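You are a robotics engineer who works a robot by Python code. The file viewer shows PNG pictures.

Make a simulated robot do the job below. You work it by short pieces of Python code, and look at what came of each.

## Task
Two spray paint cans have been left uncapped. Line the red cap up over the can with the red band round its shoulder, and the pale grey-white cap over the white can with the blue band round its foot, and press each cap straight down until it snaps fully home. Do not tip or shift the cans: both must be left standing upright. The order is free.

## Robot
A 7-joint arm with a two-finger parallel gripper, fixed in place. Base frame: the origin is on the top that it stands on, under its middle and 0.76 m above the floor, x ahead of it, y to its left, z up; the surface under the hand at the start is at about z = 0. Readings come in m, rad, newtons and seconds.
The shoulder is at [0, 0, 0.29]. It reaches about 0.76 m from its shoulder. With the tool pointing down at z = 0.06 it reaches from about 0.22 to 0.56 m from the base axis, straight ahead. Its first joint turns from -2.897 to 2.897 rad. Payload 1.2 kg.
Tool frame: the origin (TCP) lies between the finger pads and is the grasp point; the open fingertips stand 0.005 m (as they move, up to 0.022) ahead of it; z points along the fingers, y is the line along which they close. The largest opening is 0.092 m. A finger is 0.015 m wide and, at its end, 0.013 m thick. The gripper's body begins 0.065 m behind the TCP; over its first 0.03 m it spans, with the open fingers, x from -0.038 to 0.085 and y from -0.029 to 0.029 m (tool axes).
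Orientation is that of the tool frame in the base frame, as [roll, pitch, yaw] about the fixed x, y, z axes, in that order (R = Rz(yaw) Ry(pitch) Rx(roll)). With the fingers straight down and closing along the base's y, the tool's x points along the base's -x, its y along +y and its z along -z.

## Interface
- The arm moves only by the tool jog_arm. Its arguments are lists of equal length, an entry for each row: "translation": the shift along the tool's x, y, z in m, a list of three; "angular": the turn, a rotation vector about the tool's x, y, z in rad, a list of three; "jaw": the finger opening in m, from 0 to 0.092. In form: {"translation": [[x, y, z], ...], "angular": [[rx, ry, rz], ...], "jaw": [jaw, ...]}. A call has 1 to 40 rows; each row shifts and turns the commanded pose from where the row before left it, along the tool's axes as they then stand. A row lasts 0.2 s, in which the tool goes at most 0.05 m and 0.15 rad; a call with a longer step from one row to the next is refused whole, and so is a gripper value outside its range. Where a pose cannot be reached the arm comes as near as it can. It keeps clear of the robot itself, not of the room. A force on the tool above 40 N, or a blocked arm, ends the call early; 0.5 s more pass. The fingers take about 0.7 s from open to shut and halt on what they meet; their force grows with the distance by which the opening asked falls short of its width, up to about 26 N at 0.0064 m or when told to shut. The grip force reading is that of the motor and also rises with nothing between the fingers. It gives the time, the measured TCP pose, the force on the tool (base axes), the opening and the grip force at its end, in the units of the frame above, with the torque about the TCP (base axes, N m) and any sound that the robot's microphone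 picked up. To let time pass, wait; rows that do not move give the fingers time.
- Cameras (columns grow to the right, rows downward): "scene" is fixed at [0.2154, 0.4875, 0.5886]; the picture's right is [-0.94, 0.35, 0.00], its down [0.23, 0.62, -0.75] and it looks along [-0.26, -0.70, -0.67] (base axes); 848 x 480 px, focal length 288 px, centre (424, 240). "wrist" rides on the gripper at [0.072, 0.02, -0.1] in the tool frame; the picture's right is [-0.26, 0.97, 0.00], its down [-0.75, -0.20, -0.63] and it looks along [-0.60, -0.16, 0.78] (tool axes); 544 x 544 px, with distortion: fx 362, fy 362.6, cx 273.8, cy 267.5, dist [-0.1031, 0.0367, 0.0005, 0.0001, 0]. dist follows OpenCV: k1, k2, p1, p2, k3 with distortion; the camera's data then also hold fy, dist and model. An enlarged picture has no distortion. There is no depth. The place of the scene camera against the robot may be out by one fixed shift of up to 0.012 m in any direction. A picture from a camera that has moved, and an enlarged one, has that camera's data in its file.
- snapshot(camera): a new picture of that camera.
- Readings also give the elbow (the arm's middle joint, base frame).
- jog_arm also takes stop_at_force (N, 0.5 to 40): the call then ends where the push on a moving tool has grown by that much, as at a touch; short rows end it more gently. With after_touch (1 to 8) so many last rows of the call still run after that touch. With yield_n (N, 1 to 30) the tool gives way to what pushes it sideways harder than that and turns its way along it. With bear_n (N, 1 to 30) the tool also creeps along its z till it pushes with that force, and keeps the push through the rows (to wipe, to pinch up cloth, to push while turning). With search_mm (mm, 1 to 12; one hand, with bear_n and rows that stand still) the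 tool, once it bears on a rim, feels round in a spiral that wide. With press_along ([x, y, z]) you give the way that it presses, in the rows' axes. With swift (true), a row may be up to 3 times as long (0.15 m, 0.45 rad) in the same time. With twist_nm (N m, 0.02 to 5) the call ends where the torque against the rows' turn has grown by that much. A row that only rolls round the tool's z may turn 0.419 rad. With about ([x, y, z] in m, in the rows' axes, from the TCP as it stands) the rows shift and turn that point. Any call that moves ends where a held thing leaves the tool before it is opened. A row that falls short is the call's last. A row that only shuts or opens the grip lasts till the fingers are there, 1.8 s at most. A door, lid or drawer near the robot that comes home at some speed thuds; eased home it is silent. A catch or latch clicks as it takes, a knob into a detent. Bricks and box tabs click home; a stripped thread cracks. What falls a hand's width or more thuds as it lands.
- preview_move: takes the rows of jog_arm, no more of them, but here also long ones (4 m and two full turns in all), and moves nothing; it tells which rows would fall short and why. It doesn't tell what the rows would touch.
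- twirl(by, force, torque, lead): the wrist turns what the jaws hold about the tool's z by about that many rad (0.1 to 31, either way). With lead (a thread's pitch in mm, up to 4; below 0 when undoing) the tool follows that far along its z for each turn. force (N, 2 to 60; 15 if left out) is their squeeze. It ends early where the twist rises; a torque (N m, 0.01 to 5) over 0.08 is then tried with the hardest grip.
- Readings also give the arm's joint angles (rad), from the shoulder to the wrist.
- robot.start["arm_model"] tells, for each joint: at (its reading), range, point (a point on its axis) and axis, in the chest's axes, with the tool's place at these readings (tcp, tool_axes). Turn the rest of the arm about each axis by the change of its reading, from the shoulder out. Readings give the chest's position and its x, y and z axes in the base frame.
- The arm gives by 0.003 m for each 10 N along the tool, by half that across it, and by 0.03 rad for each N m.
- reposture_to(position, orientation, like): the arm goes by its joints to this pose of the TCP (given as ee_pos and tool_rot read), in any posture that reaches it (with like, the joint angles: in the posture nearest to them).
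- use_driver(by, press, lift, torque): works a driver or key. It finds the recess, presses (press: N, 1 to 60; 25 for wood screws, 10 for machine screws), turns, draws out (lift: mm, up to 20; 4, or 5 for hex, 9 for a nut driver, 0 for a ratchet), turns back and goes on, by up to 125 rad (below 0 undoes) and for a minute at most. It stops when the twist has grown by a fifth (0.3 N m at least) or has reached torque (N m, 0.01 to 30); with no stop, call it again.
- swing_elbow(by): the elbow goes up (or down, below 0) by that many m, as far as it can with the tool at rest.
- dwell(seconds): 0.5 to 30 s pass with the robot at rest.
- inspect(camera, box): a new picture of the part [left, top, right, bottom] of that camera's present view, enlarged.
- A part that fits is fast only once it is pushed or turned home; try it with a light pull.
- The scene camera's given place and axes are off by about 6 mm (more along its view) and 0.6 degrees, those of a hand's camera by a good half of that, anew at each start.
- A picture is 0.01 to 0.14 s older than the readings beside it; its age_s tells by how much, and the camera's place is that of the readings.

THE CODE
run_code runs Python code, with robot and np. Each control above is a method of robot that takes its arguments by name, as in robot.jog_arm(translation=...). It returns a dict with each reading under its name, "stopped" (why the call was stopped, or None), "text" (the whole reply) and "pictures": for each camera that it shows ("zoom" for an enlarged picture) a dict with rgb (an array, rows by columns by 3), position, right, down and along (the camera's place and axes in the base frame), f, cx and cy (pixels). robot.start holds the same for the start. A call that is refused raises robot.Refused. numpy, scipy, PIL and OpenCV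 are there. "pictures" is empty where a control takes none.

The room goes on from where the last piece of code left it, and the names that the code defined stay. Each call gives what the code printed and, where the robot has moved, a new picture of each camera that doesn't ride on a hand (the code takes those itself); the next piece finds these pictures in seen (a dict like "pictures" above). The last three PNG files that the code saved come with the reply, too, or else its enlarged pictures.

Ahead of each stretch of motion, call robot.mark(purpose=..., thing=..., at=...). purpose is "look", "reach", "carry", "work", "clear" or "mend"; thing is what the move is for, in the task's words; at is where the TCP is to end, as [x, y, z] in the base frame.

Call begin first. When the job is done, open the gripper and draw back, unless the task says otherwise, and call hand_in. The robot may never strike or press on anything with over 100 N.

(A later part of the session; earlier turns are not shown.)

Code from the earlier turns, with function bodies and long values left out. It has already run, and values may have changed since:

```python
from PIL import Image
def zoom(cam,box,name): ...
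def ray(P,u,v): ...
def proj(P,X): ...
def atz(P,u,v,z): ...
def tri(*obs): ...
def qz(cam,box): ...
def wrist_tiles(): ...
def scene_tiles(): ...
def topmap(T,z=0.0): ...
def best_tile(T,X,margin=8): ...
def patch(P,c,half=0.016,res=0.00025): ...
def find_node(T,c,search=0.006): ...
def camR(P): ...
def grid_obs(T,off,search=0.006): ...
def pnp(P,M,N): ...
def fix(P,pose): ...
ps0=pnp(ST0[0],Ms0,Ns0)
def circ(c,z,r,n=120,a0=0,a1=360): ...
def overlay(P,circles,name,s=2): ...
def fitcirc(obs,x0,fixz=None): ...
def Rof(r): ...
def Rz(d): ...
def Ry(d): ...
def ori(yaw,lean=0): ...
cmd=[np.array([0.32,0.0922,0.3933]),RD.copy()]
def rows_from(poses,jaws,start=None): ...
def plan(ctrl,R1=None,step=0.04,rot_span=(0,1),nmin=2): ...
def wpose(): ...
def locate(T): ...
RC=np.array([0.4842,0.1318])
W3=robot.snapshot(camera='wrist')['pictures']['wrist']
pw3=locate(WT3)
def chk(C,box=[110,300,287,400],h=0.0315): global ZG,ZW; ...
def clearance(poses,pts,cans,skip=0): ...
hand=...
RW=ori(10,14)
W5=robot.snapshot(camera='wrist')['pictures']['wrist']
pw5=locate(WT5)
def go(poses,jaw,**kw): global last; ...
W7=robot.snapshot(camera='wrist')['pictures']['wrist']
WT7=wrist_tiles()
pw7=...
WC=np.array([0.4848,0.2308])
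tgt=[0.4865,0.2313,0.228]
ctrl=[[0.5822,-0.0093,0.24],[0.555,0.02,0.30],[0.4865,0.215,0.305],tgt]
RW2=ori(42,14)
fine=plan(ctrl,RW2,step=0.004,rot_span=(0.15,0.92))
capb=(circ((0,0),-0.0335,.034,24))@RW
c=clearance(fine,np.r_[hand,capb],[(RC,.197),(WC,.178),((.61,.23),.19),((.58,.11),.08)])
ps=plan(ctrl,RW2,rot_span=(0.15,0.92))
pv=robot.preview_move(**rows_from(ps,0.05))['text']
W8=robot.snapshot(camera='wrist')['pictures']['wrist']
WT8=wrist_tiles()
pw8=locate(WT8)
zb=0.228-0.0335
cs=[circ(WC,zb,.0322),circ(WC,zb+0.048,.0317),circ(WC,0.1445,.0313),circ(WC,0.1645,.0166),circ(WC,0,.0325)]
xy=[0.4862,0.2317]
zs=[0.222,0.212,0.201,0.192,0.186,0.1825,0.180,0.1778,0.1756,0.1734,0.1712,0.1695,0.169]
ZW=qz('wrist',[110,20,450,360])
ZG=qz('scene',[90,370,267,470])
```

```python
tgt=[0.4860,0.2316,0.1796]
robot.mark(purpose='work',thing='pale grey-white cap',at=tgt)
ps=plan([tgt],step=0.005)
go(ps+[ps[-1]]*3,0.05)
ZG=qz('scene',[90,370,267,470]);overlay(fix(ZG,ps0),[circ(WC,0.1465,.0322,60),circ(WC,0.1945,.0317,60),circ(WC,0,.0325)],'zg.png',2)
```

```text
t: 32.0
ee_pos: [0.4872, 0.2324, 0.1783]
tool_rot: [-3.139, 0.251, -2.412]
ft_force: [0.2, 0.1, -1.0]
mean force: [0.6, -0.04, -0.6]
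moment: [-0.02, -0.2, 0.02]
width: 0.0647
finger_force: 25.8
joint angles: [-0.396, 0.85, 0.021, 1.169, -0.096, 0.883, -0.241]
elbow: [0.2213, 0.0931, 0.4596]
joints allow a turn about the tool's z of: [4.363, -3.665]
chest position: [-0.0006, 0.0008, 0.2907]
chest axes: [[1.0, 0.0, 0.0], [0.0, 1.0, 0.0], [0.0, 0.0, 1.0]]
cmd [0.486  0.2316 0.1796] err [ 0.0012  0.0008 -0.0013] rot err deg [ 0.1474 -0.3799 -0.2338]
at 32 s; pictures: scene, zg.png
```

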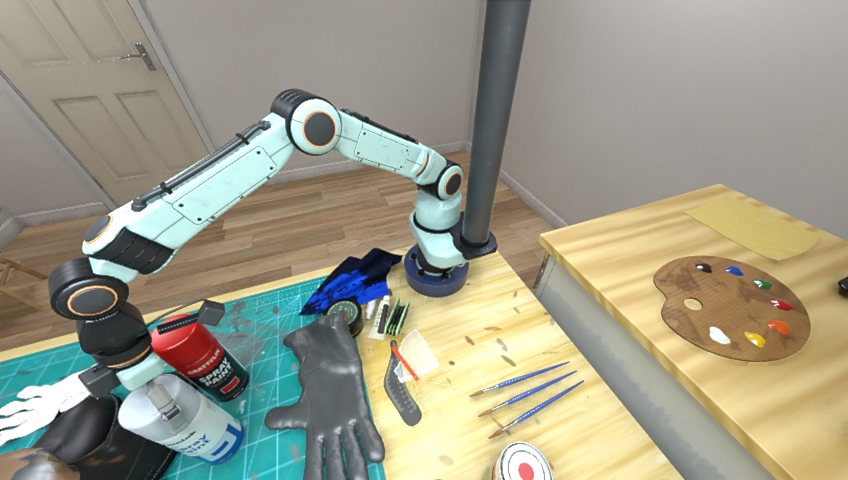

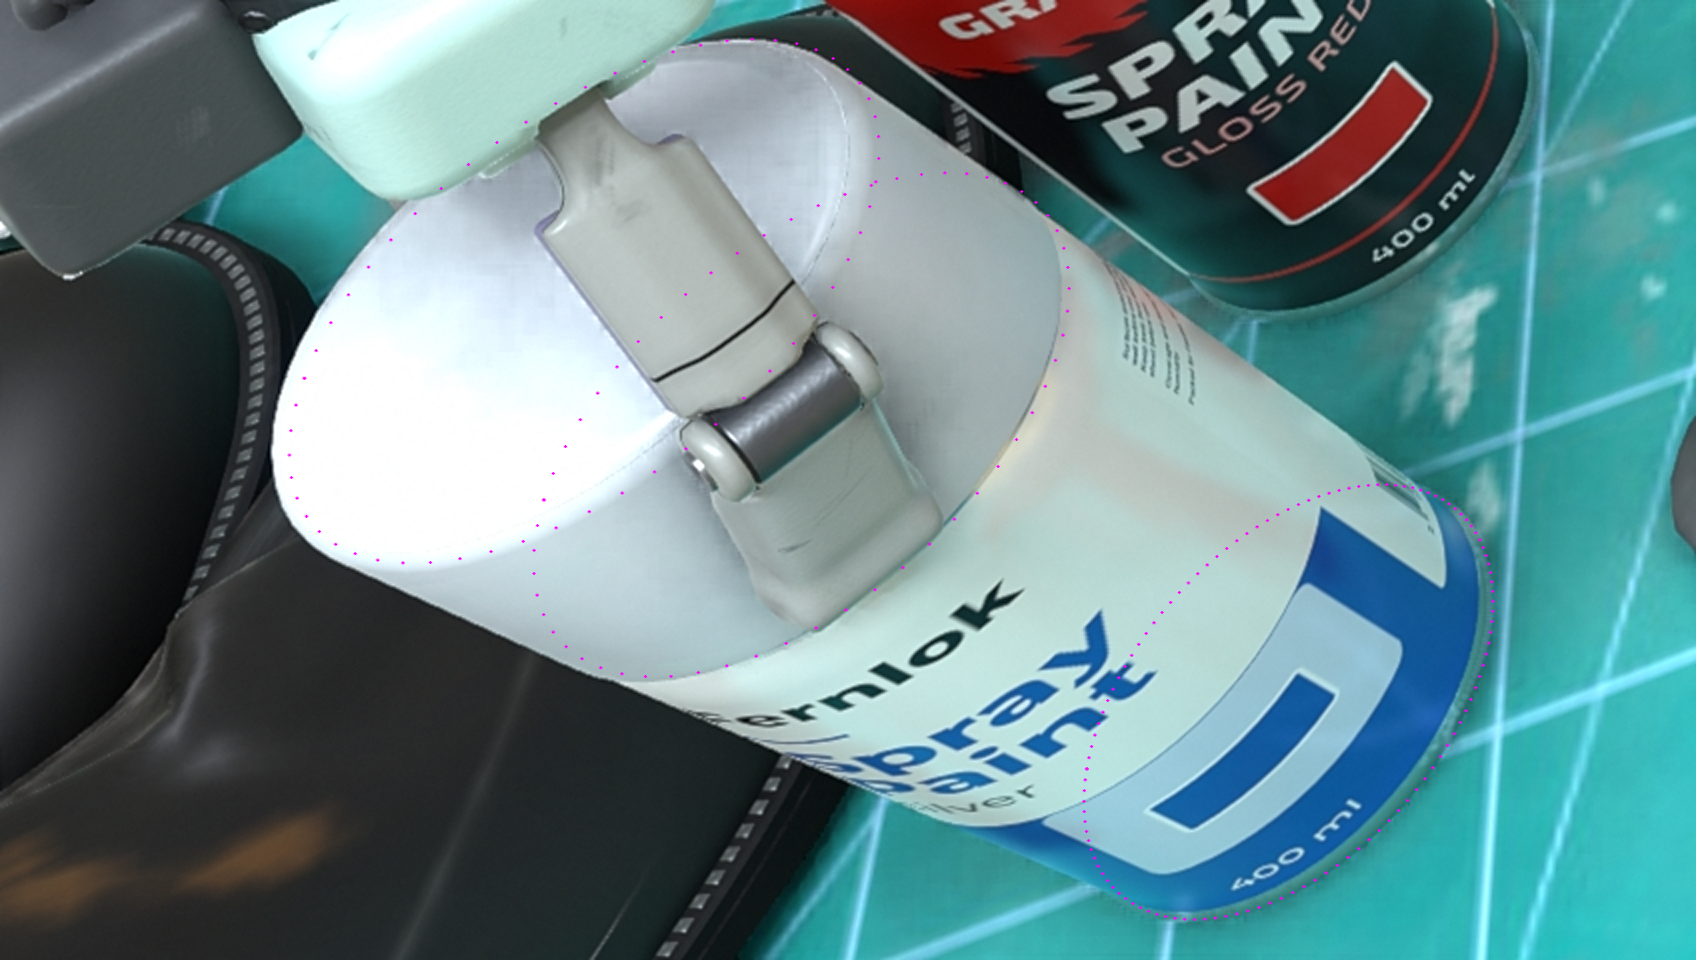

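```python
tgt=[0.4860,0.2316,0.1805]
robot.mark(purpose='work',thing='pale grey-white cap',at=tgt)
r=go([(np.array(tgt),cmd[1])]*3,0.05)
ZG=qz('scene',[90,370,267,470]);Image.fromarray(ZG['rgb']).save('zg0.png')
if r['mean force'][2]<-1.2:
    end=[0.455,0.205,0.31]
    robot.mark(purpose='clear',thing='pale grey-white cap',at=end)
    p0=(np.array([0.486,0.2316,0.1795]),cmd[1])
    ps=[p0]*2+plan([[0.484,0.230,0.25],end])
    go(ps,[0.086]*4+[0.092]*(len(ps)-4))
    ZG=qz('scene',[40,300,358,480]);overlay(fix(ZG,ps0),[circ(WC,0,.0325,60),circ(RC,0,.0325,60)],'zg.png',2)
    W9=robot.snapshot(camera='wrist')['pictures']['wrist'];Image.fromarray(W9['rgb']).resize((1088,1088),Image.LANCZOS).save('w2.png')
```

```text
t: 32.7
ee_pos: [0.4868, 0.2312, 0.1796]
tool_rot: [3.139, 0.245, -2.41]
ft_force: [1.3, -1.5, -4.1]
mean force: [0.27, -0.5, -3.62]
moment: [0.05, 0.0, 0.01]
width: 0.0647
finger_force: 26.5
joint angles: [-0.393, 0.852, 0.024, 1.166, -0.098, 0.892, -0.241]
elbow: [0.2213, 0.0931, 0.4596]
joints allow a turn about the tool's z of: [4.363, -3.665]
chest position: [-0.0006, 0.0008, 0.2907]
chest axes: [[1.0, 0.0, -0.0001], [0.0, 1.0, 0.0], [0.0001, 0.0, 1.0]]
cmd [0.486  0.2316 0.1805] err [ 0.0008 -0.0004 -0.0009] rot err deg [ 0.1322  0.0685 -0.0468]
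t: 34.7
ee_pos: [0.4546, 0.207, 0.3097]
tool_rot: [3.139, 0.247, -2.411]
ft_force: [0.2, -0.2, 0.5]
moment: [0.0, -0.01, 0.01]
width: 0.092
finger_force: 0.0
joint angles: [-0.344, 0.578, 0.059, 1.169, -0.127, 1.161, -0.216]
elbow: [0.1684, 0.0635, 0.5179]
joints allow a turn about the tool's z of: [4.363, -3.665]
chest position: [-0.0006, 0.0008, 0.2907]
chest axes: [[1.0, 0.0, 0.0], [0.0, 1.0, 0.0], [0.0, 0.0, 1.0]]
cmd [0.455 0.205 0.31 ] err [-0.0004  0.002  -0.0003] rot err deg [ 0.2088 -0.0168 -0.104 ]
at 35 s; pictures: scene, zg0.png, zg.png, w2.png
```

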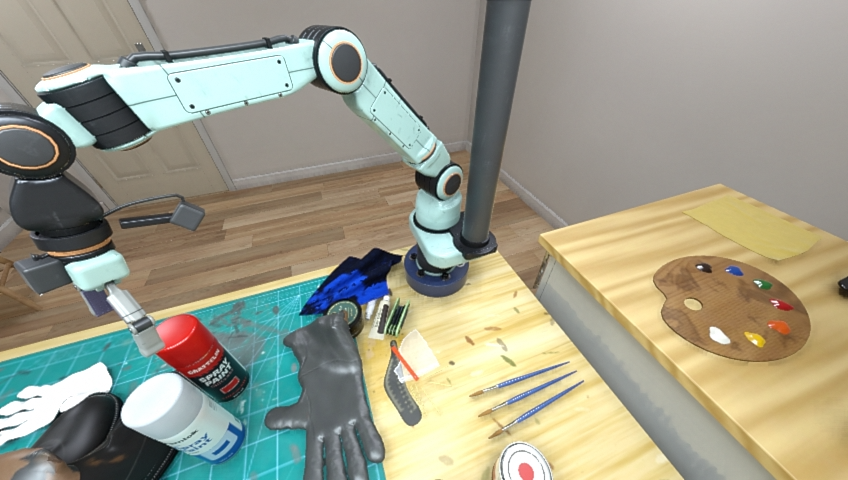

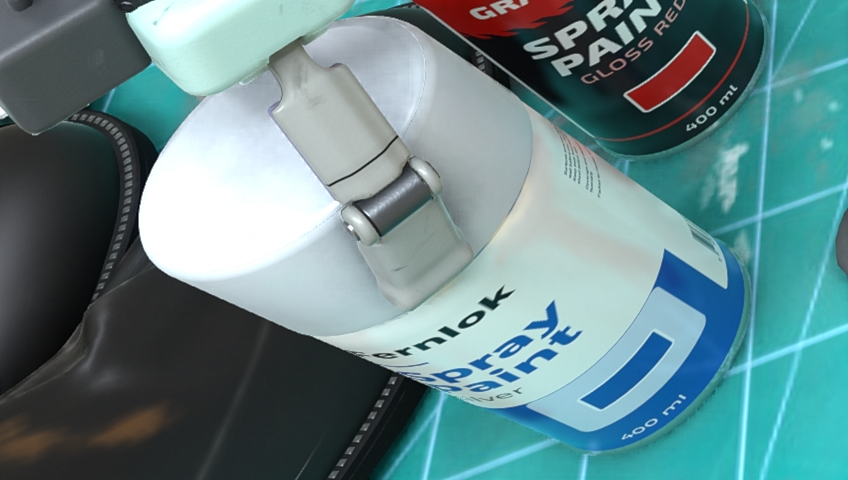

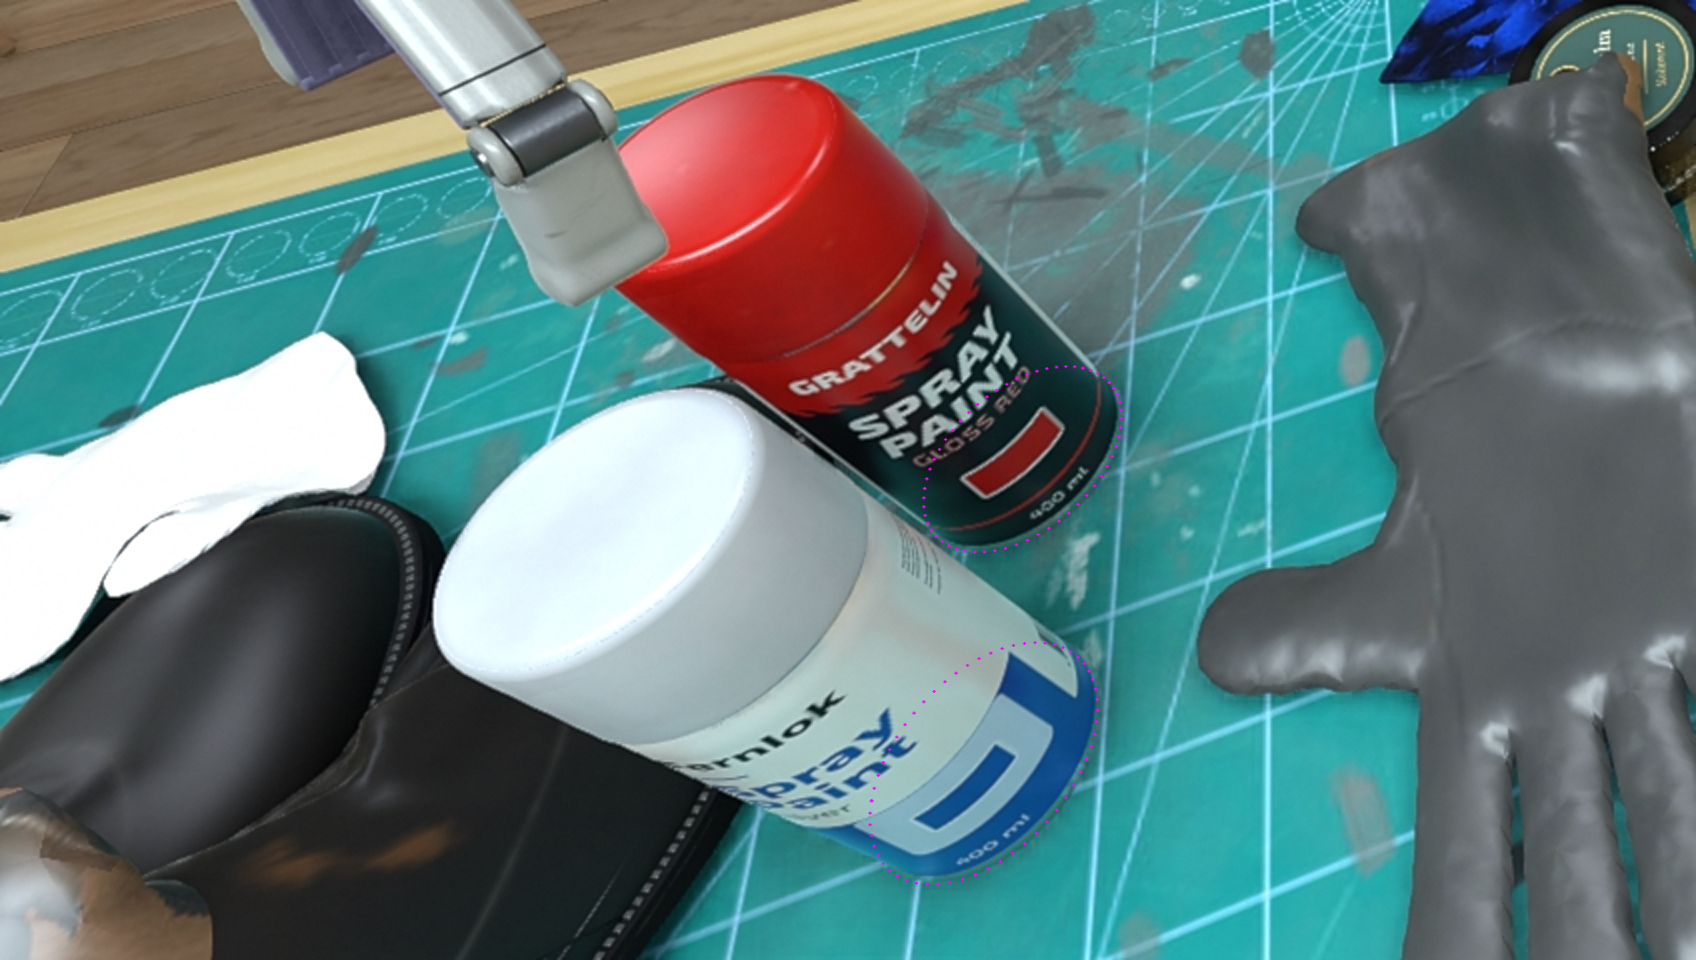

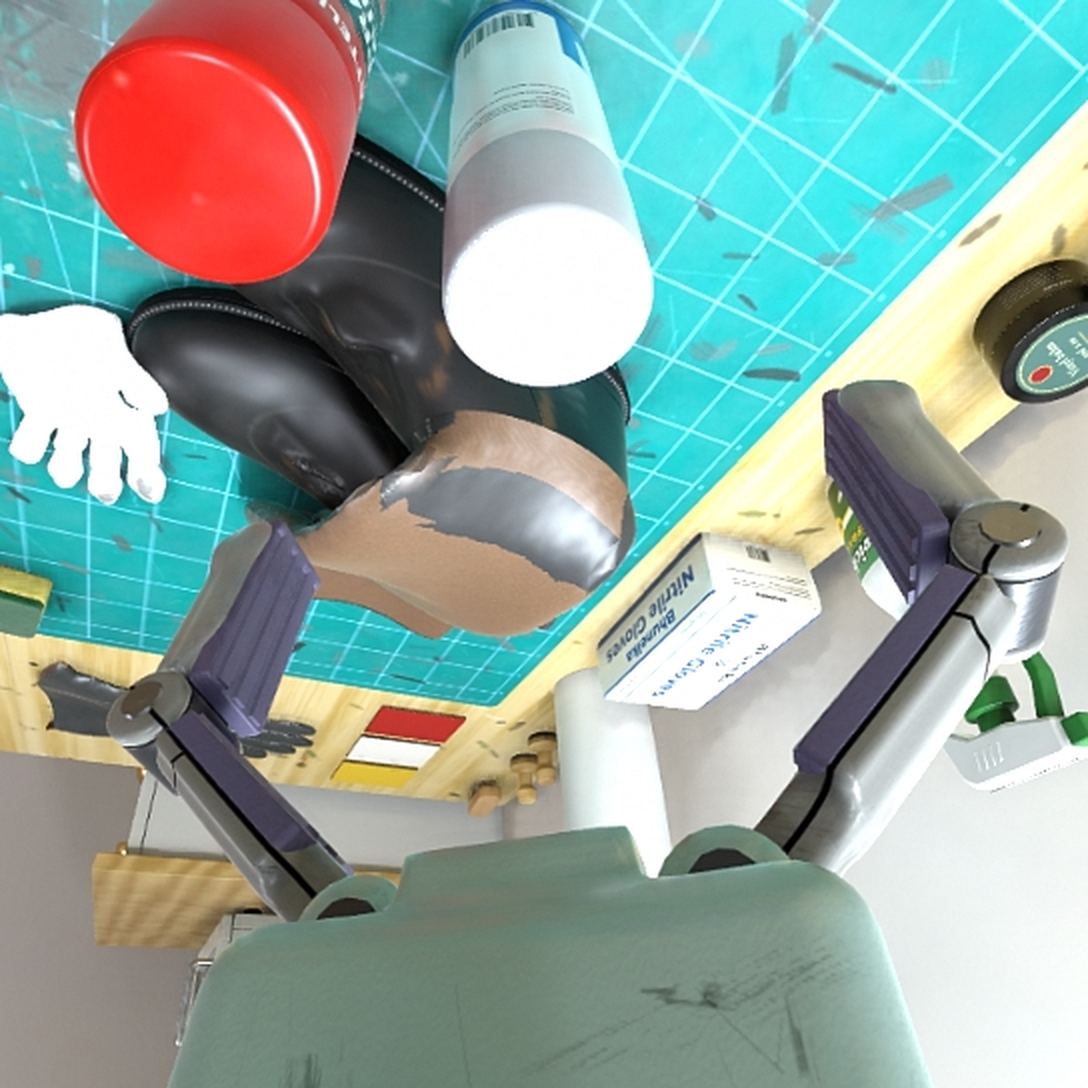

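Request:
hand_in()

```text
Handed in.
```

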